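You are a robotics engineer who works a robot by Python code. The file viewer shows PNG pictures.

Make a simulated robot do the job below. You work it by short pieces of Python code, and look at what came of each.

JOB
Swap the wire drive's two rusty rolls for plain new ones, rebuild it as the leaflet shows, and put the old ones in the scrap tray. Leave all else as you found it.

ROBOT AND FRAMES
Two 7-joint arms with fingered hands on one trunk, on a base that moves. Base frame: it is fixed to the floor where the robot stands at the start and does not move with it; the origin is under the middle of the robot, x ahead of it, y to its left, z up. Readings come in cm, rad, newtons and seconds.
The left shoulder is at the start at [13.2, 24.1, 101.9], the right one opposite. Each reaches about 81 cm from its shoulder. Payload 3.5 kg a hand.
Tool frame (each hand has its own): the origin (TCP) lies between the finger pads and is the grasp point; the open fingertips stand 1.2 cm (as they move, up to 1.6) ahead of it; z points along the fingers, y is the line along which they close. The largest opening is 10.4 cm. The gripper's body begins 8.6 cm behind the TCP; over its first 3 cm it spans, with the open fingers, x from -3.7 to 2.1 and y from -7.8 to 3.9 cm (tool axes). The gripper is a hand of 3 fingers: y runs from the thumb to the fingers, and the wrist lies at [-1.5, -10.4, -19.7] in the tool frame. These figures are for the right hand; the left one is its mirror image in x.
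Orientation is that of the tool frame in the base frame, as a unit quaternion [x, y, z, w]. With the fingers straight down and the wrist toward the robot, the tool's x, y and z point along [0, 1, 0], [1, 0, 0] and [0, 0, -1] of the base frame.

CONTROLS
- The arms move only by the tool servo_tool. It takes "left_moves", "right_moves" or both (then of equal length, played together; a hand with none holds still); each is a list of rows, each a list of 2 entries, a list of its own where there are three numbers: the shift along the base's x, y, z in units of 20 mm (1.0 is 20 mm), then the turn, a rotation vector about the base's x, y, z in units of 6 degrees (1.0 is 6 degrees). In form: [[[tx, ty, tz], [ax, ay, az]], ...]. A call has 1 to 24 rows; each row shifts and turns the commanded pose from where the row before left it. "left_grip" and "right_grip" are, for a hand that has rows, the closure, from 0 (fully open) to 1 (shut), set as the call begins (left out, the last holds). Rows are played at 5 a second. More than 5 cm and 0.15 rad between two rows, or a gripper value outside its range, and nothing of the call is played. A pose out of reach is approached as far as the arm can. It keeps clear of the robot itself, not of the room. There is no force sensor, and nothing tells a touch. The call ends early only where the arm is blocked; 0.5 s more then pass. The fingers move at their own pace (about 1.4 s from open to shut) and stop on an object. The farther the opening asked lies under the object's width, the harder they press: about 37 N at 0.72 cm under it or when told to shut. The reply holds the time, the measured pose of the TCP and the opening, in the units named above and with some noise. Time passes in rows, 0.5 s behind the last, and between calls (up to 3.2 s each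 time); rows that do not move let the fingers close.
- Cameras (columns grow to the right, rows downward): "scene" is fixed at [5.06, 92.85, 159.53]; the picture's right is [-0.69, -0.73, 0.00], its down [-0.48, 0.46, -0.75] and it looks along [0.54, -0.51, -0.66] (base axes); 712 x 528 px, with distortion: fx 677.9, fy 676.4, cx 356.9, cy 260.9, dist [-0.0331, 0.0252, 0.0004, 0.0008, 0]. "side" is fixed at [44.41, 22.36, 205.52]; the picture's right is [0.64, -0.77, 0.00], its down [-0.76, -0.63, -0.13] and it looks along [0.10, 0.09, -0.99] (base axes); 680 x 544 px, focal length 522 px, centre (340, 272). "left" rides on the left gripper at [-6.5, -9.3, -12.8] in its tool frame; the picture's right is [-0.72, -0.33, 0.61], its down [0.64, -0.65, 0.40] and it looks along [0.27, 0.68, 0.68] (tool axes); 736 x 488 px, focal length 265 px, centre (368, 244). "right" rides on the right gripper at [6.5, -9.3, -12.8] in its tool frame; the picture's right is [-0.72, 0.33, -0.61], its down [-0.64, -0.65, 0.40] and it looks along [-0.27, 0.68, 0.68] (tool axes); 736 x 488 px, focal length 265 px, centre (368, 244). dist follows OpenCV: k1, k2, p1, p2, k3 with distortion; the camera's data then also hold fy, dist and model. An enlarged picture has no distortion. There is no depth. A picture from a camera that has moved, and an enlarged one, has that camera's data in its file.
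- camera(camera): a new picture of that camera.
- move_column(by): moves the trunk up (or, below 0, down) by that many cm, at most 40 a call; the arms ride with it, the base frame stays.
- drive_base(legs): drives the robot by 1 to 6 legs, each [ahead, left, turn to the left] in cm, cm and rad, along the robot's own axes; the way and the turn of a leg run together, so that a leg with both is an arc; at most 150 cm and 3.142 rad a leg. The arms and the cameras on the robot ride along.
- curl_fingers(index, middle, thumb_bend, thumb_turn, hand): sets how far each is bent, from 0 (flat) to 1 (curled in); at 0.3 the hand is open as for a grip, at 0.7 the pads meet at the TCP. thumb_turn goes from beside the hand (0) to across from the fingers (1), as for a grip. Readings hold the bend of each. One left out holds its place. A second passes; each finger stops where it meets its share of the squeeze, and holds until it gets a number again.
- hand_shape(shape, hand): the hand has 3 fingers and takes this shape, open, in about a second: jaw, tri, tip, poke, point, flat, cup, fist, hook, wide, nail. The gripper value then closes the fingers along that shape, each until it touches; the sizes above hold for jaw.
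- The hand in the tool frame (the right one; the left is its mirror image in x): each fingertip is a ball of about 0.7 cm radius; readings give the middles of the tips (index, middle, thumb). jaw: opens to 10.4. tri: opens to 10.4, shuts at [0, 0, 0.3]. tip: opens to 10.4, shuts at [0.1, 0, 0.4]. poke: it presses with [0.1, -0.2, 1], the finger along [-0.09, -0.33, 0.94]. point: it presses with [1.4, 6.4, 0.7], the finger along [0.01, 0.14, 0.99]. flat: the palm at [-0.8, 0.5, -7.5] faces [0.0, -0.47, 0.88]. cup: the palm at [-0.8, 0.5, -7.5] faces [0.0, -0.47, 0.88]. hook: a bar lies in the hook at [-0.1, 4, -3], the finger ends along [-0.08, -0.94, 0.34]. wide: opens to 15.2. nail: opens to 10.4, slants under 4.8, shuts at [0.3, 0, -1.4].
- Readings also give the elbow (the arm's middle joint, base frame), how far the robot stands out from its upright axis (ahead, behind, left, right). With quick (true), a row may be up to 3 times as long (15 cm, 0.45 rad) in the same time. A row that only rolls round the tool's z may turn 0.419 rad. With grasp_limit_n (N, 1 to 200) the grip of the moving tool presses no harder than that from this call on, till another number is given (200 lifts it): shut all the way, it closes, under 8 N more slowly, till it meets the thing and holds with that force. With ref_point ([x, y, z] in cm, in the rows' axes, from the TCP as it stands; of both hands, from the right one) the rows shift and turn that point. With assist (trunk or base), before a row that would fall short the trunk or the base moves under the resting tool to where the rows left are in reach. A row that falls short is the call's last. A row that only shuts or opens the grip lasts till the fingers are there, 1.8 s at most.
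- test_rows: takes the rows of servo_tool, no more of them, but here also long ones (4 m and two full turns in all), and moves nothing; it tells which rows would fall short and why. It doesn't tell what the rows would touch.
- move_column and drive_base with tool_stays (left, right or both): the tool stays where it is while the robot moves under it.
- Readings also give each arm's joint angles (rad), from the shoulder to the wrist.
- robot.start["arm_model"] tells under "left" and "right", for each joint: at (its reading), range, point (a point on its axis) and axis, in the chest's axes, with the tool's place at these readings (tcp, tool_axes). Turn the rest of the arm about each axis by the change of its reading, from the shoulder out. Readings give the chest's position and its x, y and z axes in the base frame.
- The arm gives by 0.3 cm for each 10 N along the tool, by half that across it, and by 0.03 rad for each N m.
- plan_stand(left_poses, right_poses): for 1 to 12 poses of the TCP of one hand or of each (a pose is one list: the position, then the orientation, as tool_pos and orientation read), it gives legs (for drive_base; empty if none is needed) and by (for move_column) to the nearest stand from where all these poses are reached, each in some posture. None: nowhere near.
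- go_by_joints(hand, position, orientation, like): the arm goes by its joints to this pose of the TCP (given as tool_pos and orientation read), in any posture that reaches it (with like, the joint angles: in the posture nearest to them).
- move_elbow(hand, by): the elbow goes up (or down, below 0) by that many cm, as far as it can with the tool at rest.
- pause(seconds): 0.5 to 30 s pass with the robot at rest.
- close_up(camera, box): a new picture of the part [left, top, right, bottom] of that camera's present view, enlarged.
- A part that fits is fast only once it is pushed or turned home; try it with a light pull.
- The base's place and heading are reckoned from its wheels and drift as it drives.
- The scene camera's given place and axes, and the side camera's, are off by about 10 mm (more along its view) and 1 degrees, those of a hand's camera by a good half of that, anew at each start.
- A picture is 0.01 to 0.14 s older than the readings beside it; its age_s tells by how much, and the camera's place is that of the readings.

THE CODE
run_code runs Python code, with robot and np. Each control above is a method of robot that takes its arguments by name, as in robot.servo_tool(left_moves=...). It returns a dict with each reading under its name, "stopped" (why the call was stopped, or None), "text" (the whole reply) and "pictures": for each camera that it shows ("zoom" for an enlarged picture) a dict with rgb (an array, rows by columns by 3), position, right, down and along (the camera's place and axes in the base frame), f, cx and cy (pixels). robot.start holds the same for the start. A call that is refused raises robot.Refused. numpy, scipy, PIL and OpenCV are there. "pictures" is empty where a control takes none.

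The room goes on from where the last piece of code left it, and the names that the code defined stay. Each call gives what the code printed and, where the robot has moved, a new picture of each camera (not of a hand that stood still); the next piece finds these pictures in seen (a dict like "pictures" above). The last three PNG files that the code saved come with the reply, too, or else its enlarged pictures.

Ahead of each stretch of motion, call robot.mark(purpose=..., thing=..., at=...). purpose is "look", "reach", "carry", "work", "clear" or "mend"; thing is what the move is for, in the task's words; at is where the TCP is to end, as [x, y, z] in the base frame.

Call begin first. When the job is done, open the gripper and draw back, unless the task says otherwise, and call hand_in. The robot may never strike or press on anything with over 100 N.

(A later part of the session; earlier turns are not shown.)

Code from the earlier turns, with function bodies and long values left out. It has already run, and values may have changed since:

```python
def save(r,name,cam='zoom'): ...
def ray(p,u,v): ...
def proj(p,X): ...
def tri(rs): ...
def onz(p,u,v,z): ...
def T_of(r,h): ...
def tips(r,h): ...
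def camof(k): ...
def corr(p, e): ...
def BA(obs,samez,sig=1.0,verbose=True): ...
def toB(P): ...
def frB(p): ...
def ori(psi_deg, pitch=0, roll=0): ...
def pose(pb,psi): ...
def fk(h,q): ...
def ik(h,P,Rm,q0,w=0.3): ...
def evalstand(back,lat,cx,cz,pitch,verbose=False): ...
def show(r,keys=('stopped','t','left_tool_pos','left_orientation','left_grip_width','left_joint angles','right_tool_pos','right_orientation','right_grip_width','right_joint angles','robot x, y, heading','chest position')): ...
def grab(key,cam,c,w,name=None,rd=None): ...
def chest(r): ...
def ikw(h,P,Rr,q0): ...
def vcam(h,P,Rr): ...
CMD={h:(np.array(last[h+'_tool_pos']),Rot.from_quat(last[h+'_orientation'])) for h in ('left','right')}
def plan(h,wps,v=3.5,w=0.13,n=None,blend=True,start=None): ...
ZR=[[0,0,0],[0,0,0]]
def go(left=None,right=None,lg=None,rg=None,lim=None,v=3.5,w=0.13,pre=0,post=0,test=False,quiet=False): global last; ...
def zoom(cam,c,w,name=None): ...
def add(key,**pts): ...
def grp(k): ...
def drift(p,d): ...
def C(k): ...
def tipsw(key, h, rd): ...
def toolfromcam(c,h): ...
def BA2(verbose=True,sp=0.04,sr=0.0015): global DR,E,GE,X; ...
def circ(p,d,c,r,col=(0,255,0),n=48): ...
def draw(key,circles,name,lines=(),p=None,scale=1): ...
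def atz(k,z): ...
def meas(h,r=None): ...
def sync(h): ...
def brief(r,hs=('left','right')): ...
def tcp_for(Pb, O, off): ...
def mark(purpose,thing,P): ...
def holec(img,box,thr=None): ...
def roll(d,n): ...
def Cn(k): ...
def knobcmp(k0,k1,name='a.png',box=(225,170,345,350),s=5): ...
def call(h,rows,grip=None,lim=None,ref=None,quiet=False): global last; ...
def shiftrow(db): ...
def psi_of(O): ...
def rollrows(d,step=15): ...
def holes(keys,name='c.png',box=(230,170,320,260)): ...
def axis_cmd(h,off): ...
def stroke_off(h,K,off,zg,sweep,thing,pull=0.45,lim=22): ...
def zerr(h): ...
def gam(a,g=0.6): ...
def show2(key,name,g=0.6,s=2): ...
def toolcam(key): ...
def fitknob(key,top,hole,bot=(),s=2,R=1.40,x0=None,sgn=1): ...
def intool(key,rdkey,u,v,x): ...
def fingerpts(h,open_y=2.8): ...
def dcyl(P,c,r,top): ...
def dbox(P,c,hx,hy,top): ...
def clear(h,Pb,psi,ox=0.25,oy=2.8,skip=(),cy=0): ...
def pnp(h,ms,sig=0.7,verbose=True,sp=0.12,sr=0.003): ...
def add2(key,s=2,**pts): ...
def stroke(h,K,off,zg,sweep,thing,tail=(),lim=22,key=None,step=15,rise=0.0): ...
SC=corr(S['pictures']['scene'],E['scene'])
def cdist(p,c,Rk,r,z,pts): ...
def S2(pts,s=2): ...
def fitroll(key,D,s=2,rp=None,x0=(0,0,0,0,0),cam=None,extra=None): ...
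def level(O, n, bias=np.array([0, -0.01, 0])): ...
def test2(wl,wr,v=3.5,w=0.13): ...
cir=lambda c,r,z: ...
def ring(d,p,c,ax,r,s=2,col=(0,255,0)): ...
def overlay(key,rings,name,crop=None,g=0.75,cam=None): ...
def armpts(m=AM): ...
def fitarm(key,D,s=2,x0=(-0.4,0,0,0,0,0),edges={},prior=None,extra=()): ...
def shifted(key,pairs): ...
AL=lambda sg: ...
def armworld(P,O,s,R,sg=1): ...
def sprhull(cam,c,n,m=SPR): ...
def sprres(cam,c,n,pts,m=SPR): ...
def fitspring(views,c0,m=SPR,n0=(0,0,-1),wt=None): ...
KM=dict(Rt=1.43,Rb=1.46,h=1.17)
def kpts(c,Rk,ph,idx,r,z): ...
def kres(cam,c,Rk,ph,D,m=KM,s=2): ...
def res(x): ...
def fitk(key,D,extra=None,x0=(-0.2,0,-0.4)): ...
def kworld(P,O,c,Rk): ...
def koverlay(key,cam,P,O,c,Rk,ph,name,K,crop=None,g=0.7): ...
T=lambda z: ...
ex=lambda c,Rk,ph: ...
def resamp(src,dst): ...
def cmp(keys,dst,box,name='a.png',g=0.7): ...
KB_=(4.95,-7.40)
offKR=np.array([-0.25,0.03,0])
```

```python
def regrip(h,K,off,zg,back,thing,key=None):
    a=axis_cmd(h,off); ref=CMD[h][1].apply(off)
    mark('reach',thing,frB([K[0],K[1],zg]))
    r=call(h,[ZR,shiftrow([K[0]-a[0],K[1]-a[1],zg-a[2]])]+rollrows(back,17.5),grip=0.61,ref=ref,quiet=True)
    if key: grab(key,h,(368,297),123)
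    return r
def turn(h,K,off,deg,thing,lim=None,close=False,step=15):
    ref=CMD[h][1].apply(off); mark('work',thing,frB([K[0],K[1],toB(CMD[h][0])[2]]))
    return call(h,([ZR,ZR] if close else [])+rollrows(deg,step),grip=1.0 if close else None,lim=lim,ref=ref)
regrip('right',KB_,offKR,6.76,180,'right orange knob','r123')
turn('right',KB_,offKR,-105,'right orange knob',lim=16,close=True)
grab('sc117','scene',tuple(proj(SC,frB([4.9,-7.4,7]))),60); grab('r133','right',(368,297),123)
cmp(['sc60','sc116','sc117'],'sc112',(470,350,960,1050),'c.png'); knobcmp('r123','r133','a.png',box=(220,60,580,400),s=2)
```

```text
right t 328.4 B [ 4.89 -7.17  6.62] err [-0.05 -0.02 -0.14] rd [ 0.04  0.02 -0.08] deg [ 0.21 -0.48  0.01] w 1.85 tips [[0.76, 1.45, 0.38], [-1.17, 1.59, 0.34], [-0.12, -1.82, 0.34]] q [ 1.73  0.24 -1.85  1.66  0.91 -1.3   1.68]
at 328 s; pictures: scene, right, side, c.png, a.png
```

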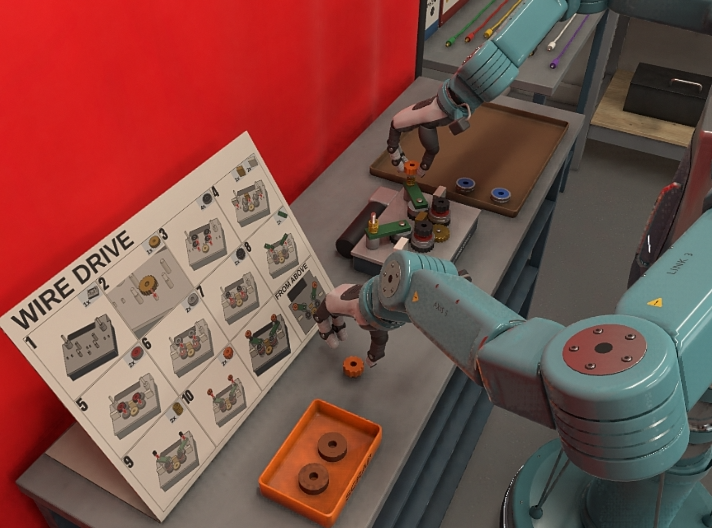

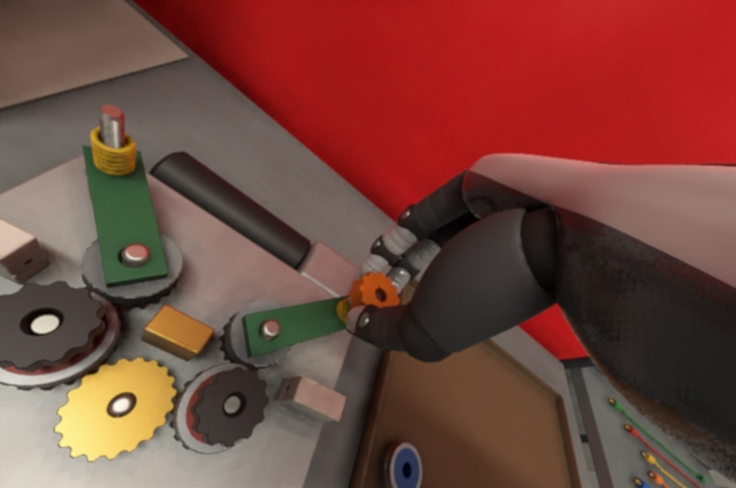

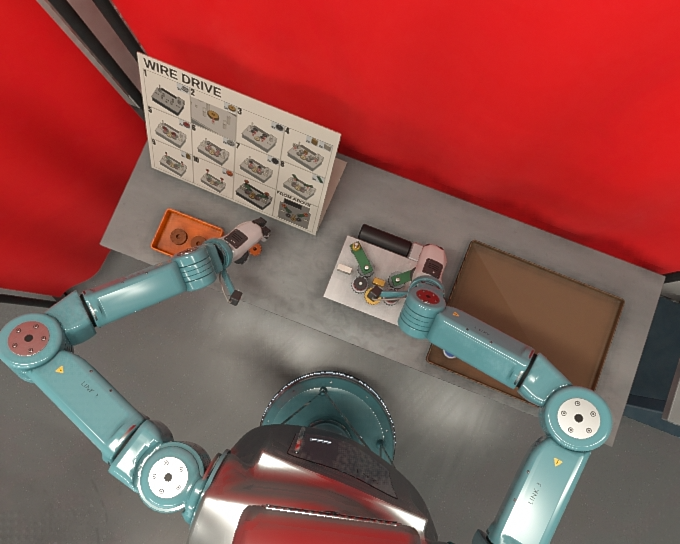

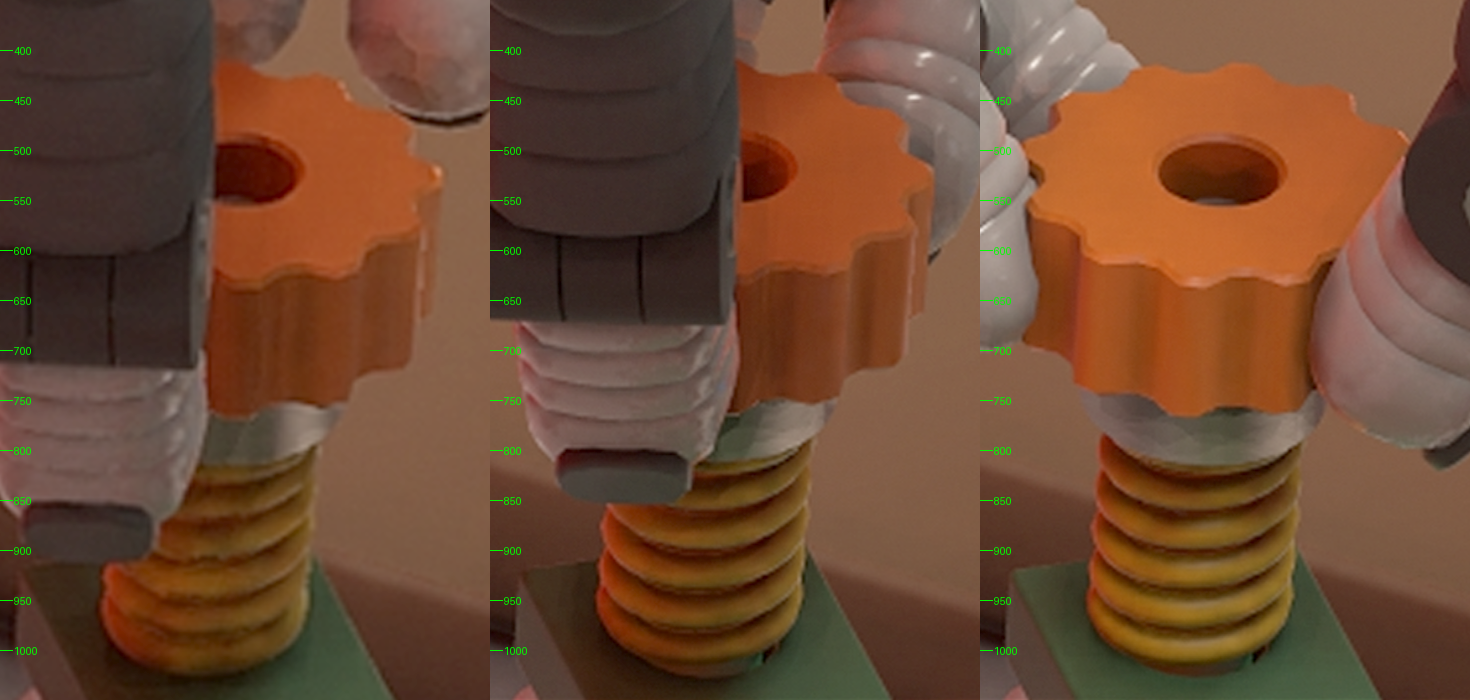

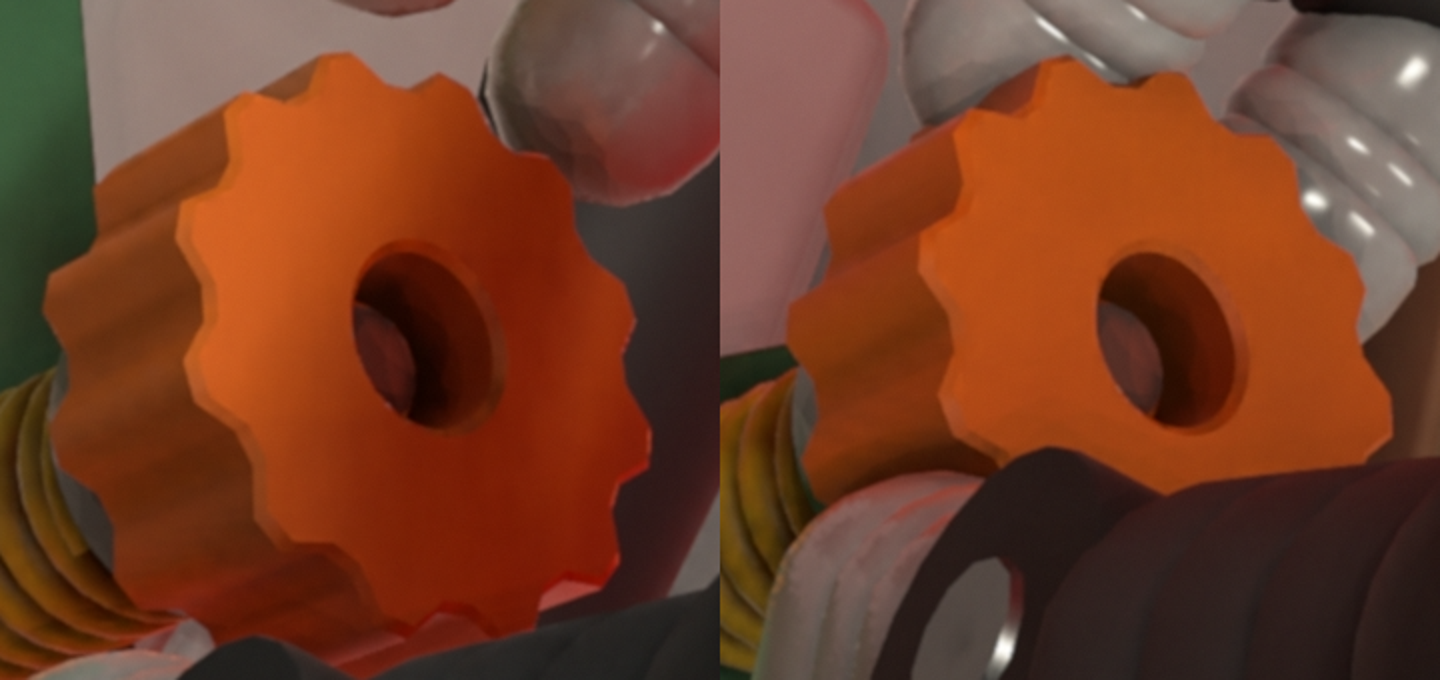

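```python
turn('right',KB_,offKR,-40,'right orange knob',step=8)
grab('sc118','scene',tuple(proj(SC,frB([4.9,-7.4,7]))),60); grab('r134','right',(368,297),123)
cmp(['sc60','sc117','sc118'],'sc112',(470,350,960,1050),'c.png'); knobcmp('r133','r134','a.png',box=(220,60,580,400),s=2)
```

```text
right t 329.7 B [ 5.16 -7.14  6.49] err [ 0.06  0.06 -0.27] rd [-0.02  0.05  0.01] deg [-0.24 -0.06 -0.38] w 1.81 tips [[0.76, 1.45, 0.38], [-1.17, 1.59, 0.34], [-0.14, -1.79, 0.25]] q [ 1.66  0.   -1.78  1.33  1.04 -1.71  2.13]
at 330 s; pictures: scene, right, side, c.png, a.png
```

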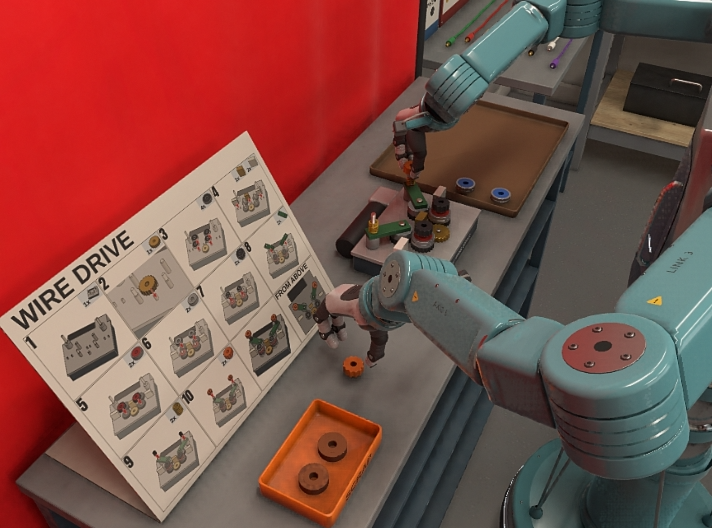

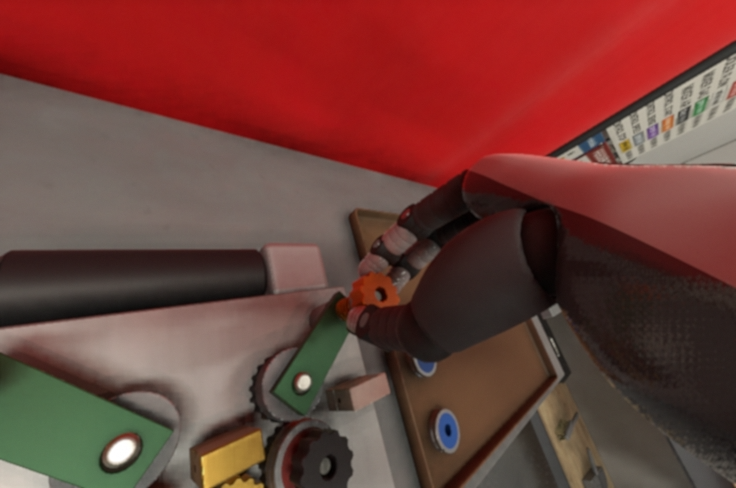

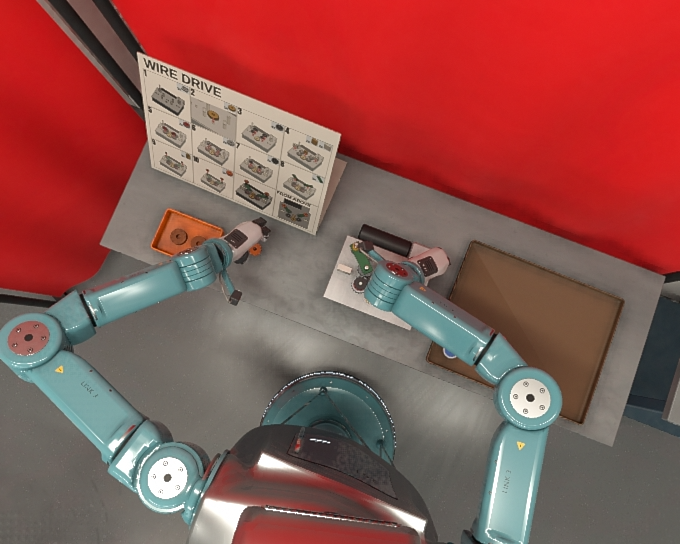

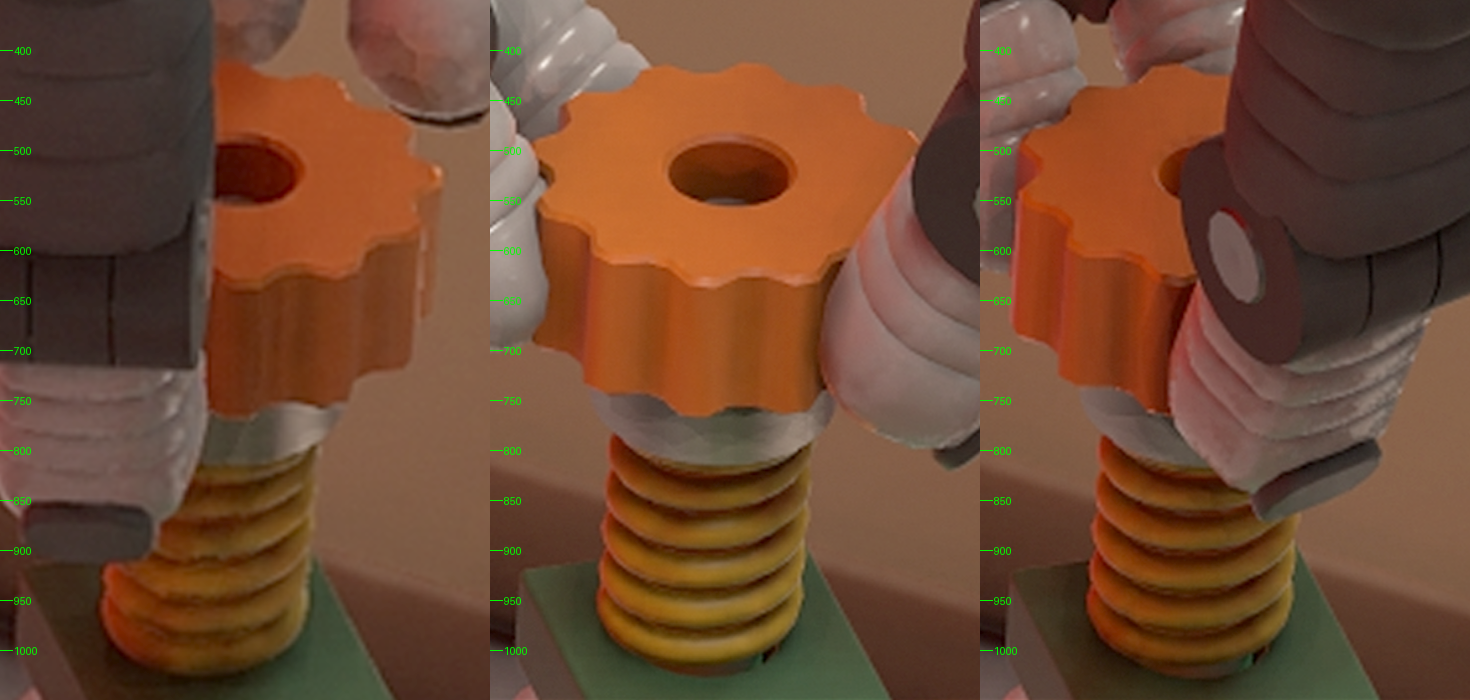

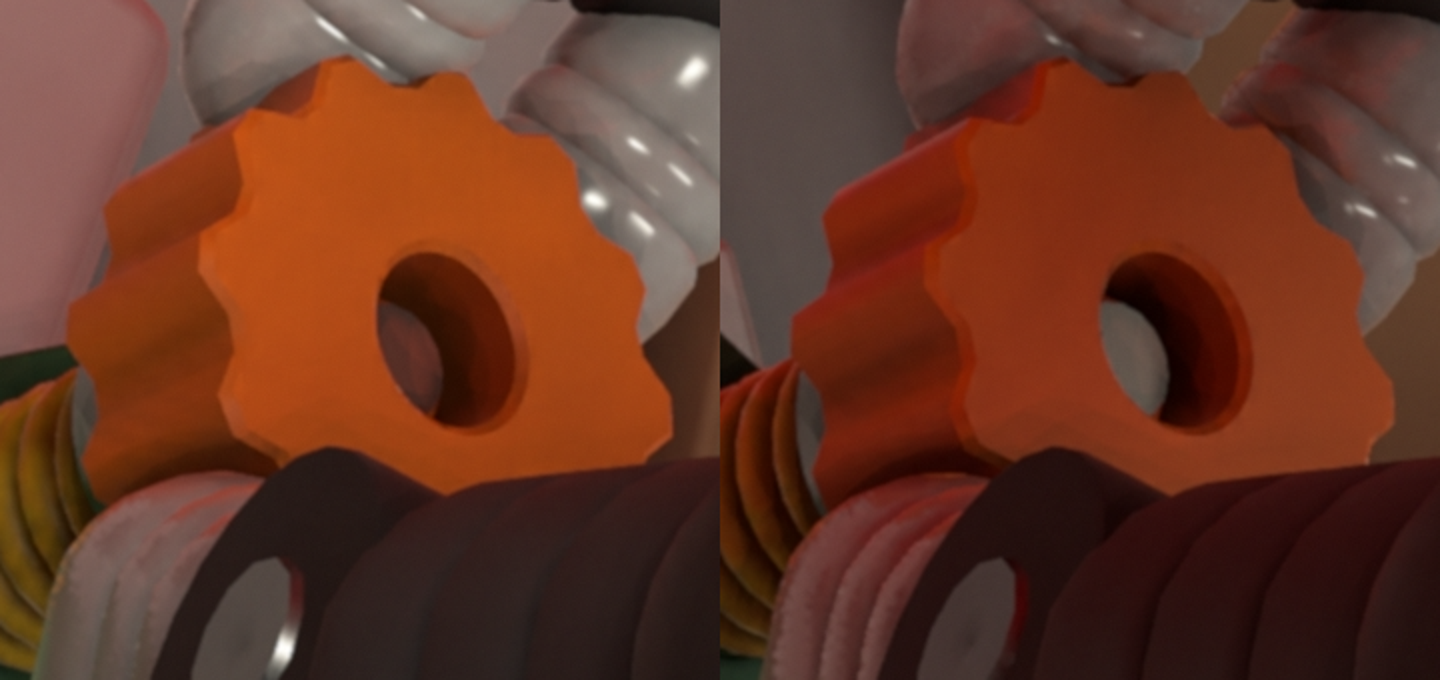

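```python
turn('right',KB_,offKR,-35,'right orange knob',step=7)
grab('sc119','scene',tuple(proj(SC,frB([4.9,-7.4,7]))),60); grab('r135','right',(368,297),123)
cmp(['sc60','sc116','sc119'],'sc112',(470,350,960,1050),'c.png'); knobcmp('r134','r135','a.png',box=(220,60,580,400),s=2)
```

```text
right t 331.0 B [ 5.25 -7.34  6.49] err [ 0.06 -0.01 -0.27] rd [ 0.07  0.01 -0.11] deg [-0.44 -0.02  0.  ] w 1.9 tips [[0.57, 1.34, 0.24], [-1.08, 1.73, 0.37], [-0.2, -1.83, 0.22]] q [ 1.57 -0.23 -1.65  0.82  1.09 -1.95  2.38]
at 331 s; pictures: scene, right, side, c.png, a.png
```

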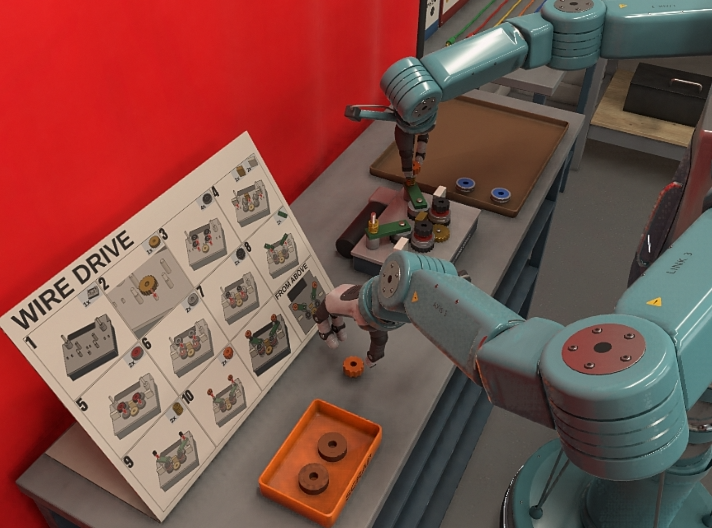

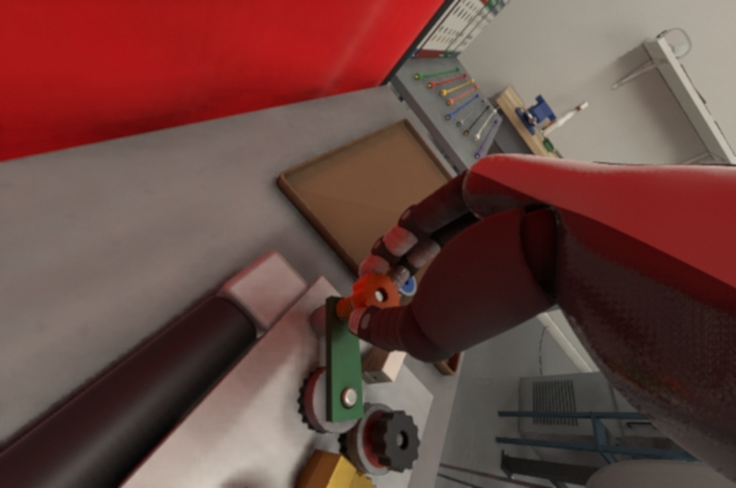

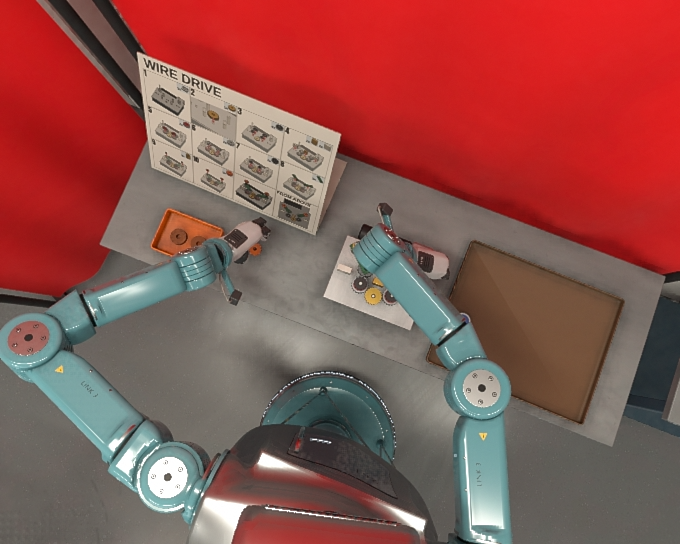

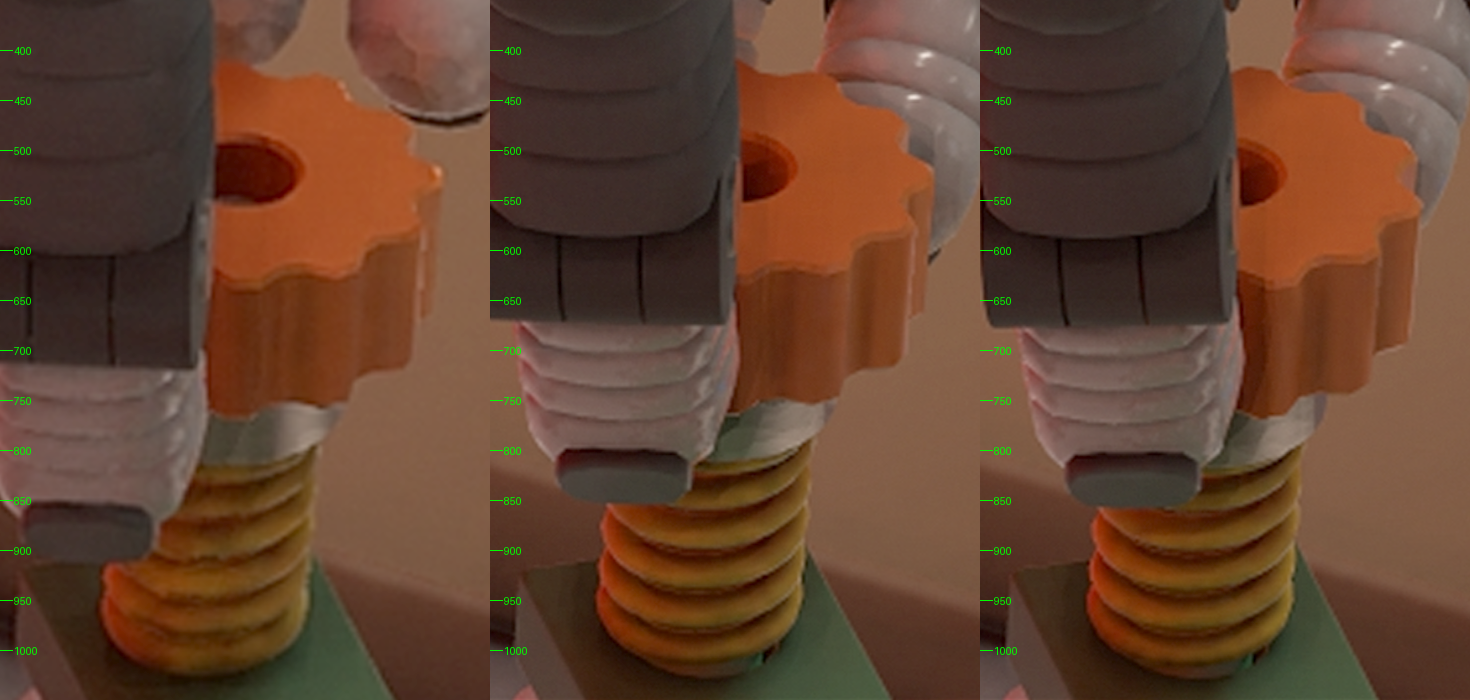

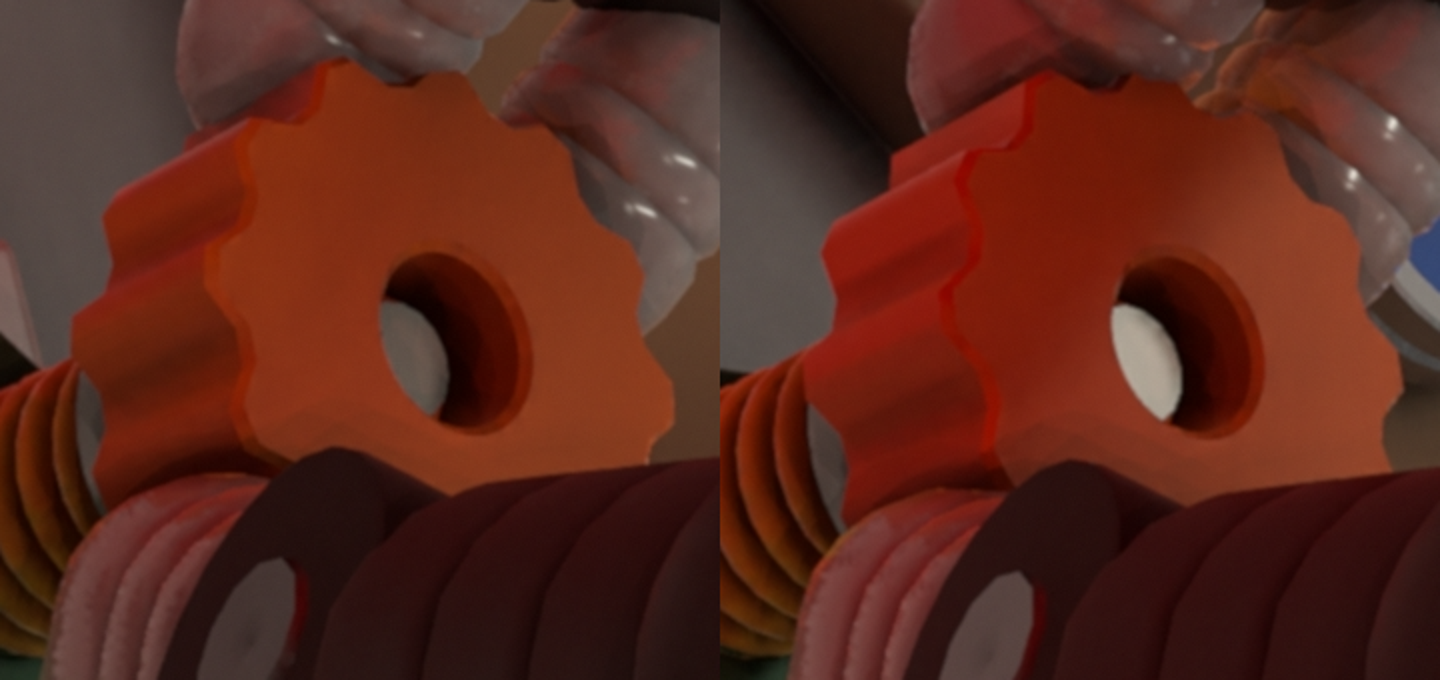

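```python
regrip('right',KB_,offKR,6.74,87.5,'right orange knob','r124')
grab('sc120','scene',tuple(proj(SC,frB([4.9,-7.4,7]))),60)
turn('right',KB_,offKR,-15,'right orange knob',lim=20,close=True,step=5)
grab('sc121','scene',tuple(proj(SC,frB([4.9,-7.4,7]))),60); grab('r136','right',(368,297),123)
cmp(['sc117','sc120','sc121'],'sc112',(470,350,960,1050),'c.png'); knobcmp('r124','r136','a.png',box=(220,60,580,400),s=2)
```

```text
right t 336.3 B [ 4.99 -6.91  6.64] err [ 0.03  0.24 -0.1 ] rd [-0.16  0.24 -0.05] deg [ 0.31 -0.54  0.09] w 1.75 tips [[0.74, 1.23, 0.39], [-1.1, 1.58, 0.49], [-0.45, -1.86, 0.21]] q [ 1.68  0.24 -1.79  1.65  0.88 -1.37  1.68]
at 336 s; pictures: scene, right, side, c.png, a.png
```

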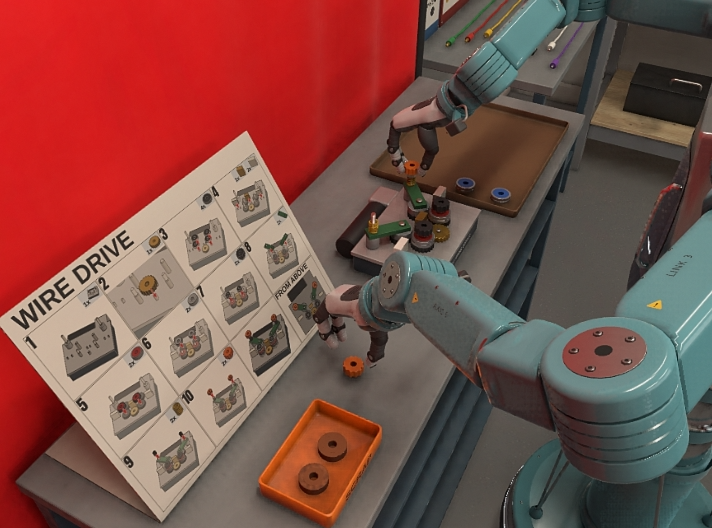

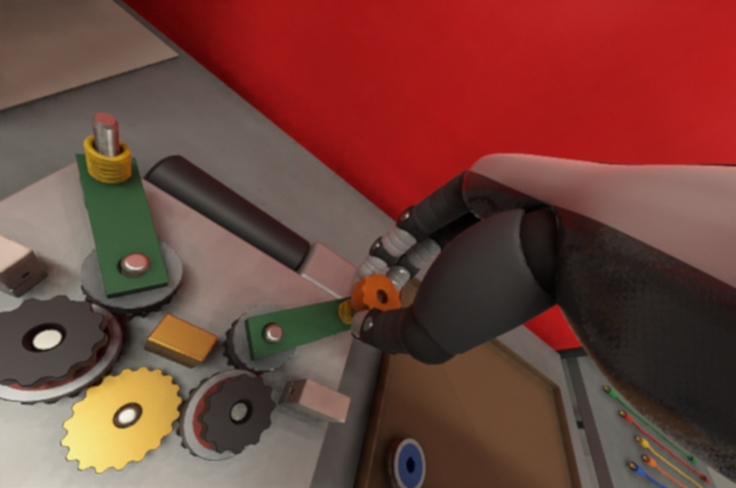

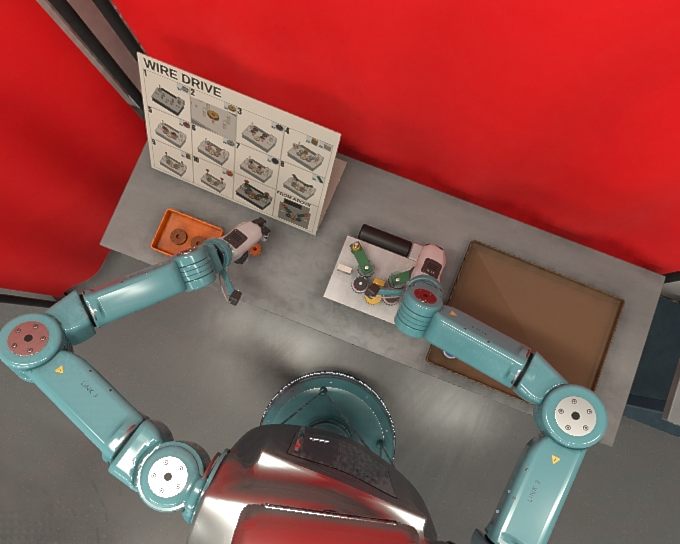

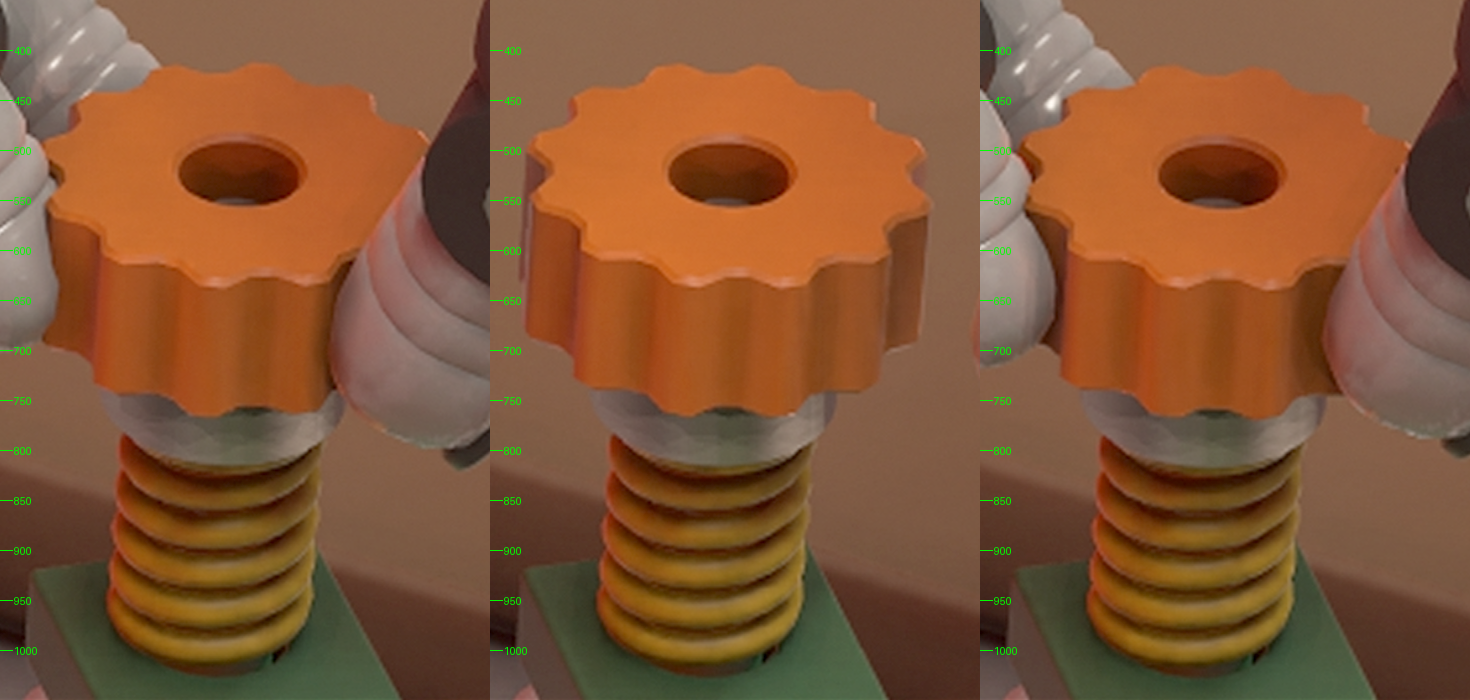

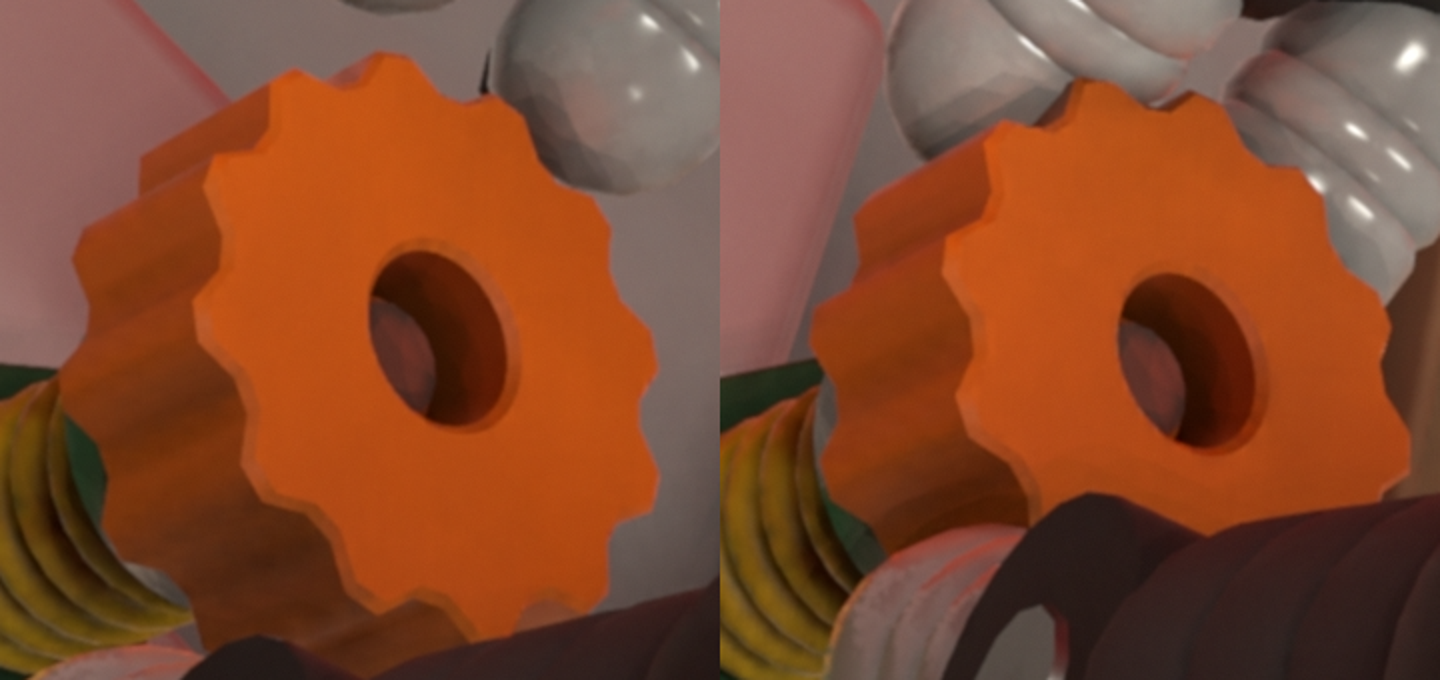

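```python
mark('work','right orange knob',CMD['right'][0])
call('right',[shiftrow([0,0,0.15]),shiftrow([0,0,0.15])]); print(zerr('right'))
grab('sc122','scene',tuple(proj(SC,frB([4.9,-7.4,7]))),60)
cmp(['sc120','sc121','sc122'],'sc112',(470,350,960,1050),'c.png')
grab('l96','left',(390,305),123); show2('l96','a.png',0.8); grab('sc123','scene',tuple(proj(SC,frB([-2.83,28.83,-2.6]))),60); show2('sc123','b.png',0.7)
```

```text
right t 337.2 B [ 4.97 -7.06  6.55] err [ 0.02  0.09 -0.49] rd [-0.03  0.11 -0.33] deg [ 0.21 -0.53  0.18] w 1.74 tips [[0.8, 1.28, 0.41], [-1.1, 1.58, 0.49], [-0.32, -1.91, 0.16]] q [ 1.68  0.24 -1.79  1.65  0.88 -1.38  1.68]
-0.4142313198777572
at 337 s; pictures: scene, side, c.png, a.png, b.png
```

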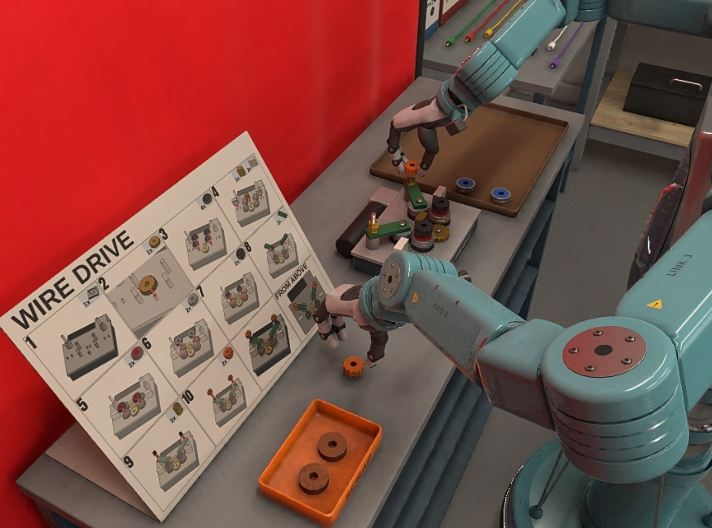

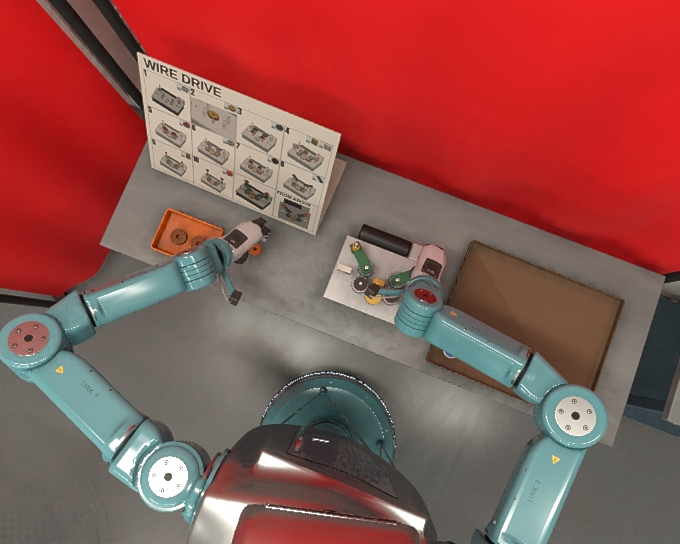

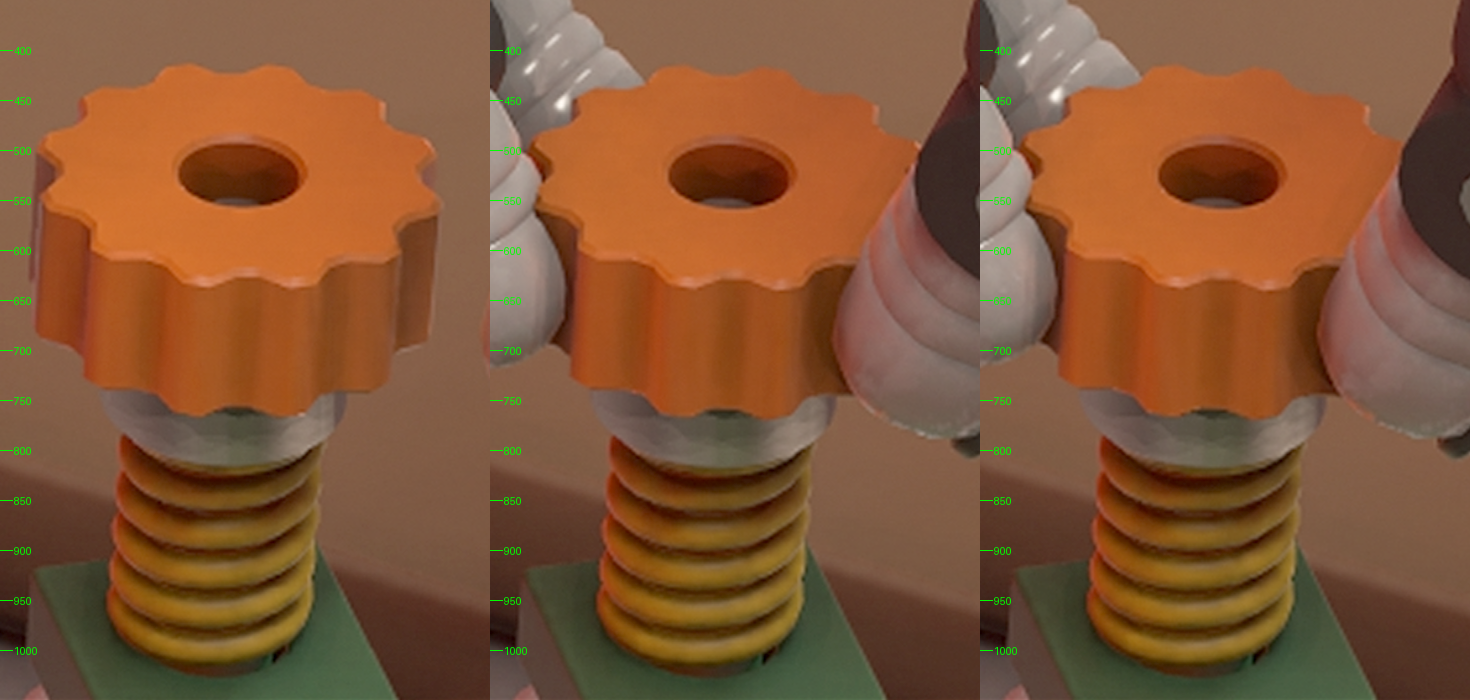

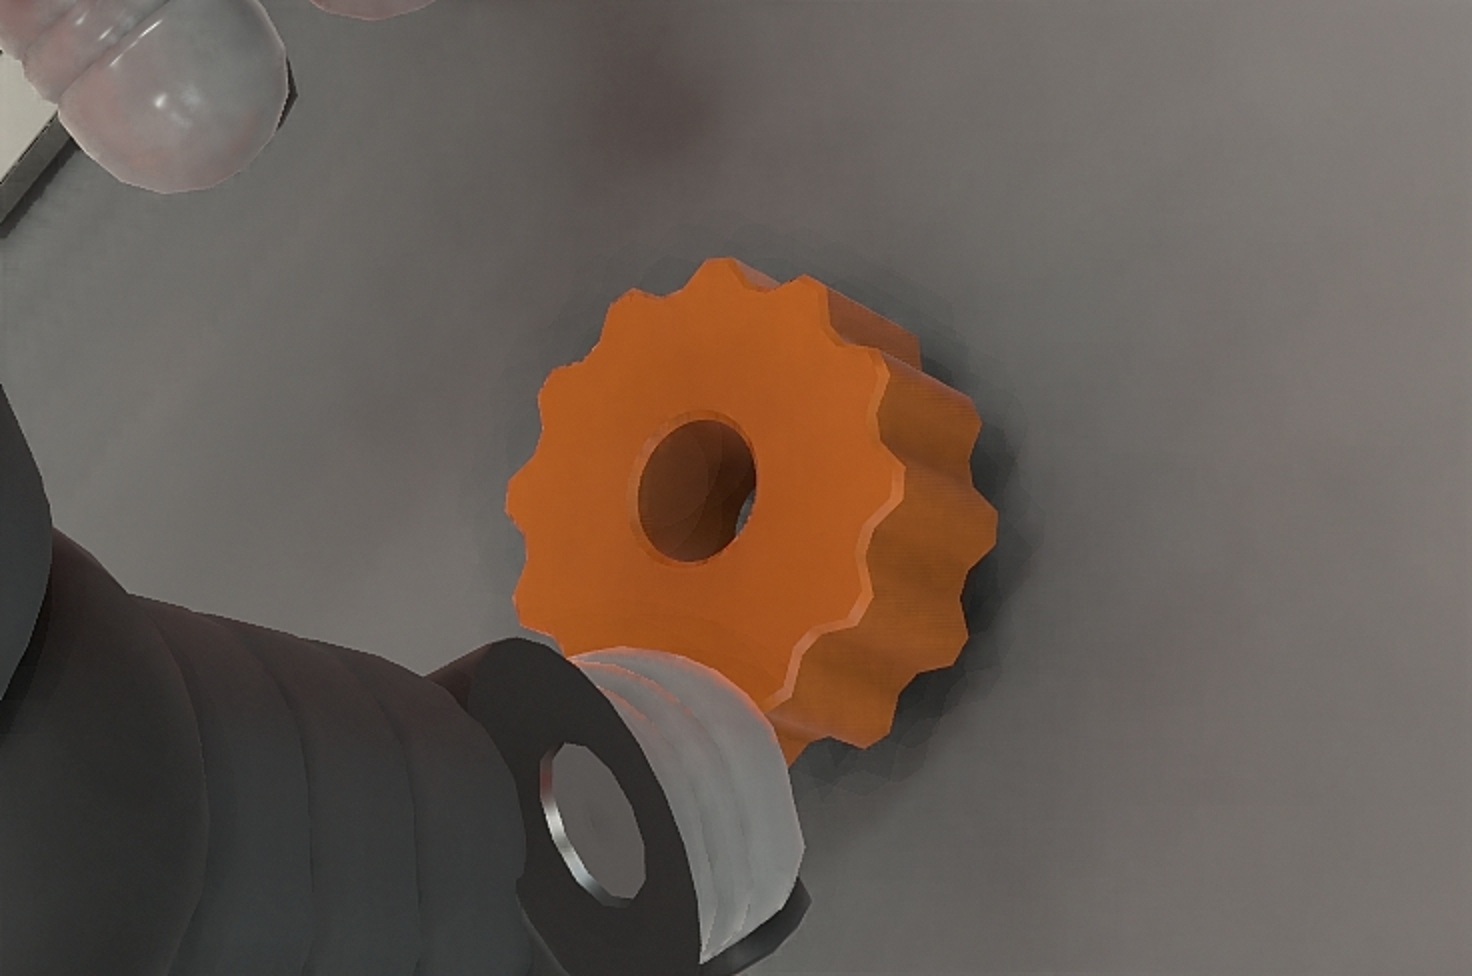

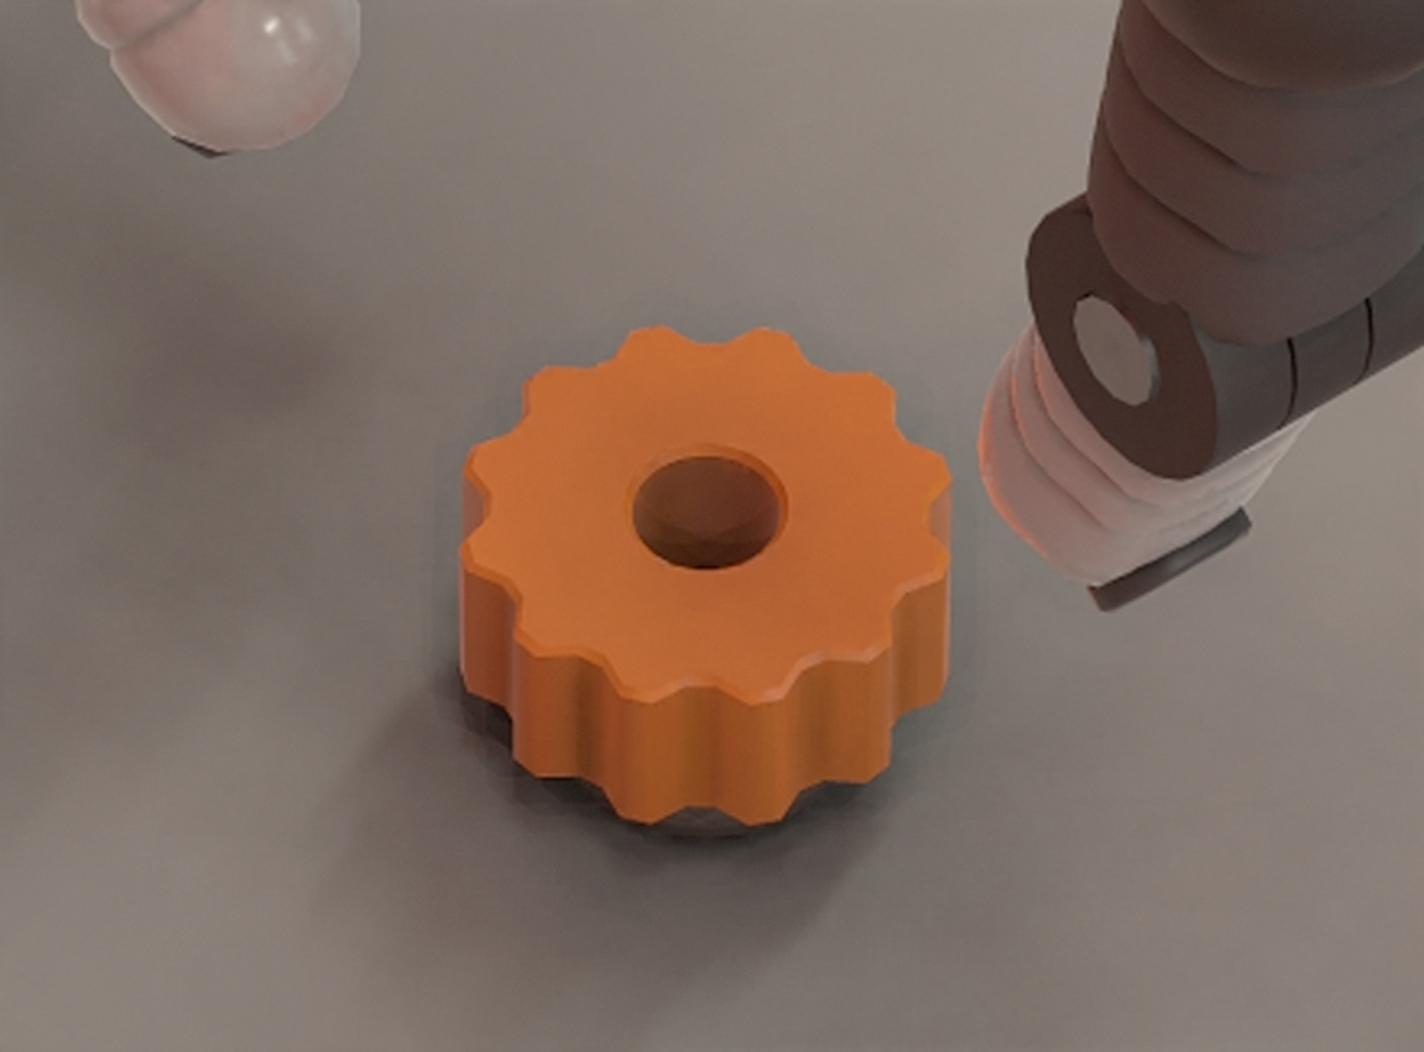

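```python
print(KM)
Pk=tri([ray(Cn('sc123'),*S2((708,508))),ray(Cn('l96'),*S2((693,489)))])
print(Pk)
print({h:(toB(CMD[h][0]).round(2),psi_of(CMD[h][1])) for h in CMD})
show2('l96','a.png'); show2('sc123','b.png')
```

```text
{'Rt': np.float64(1.4636143042259013), 'Rb': np.float64(1.479095968092803), 'h': np.float64(1.1230469065308988)}
(array([49.29063777, 50.03156339, 87.17825049]), [np.float64(0.030266553775715584), np.float64(0.03026655377569812)])
{'left': (array([-2.91, 28.64,  0.6 ]), np.float64(-14.99999999999999)), 'right': (array([ 4.95, -7.15,  7.04]), np.float64(-7.1884380467429985))}
at 337 s; pictures: a.png, b.png
```

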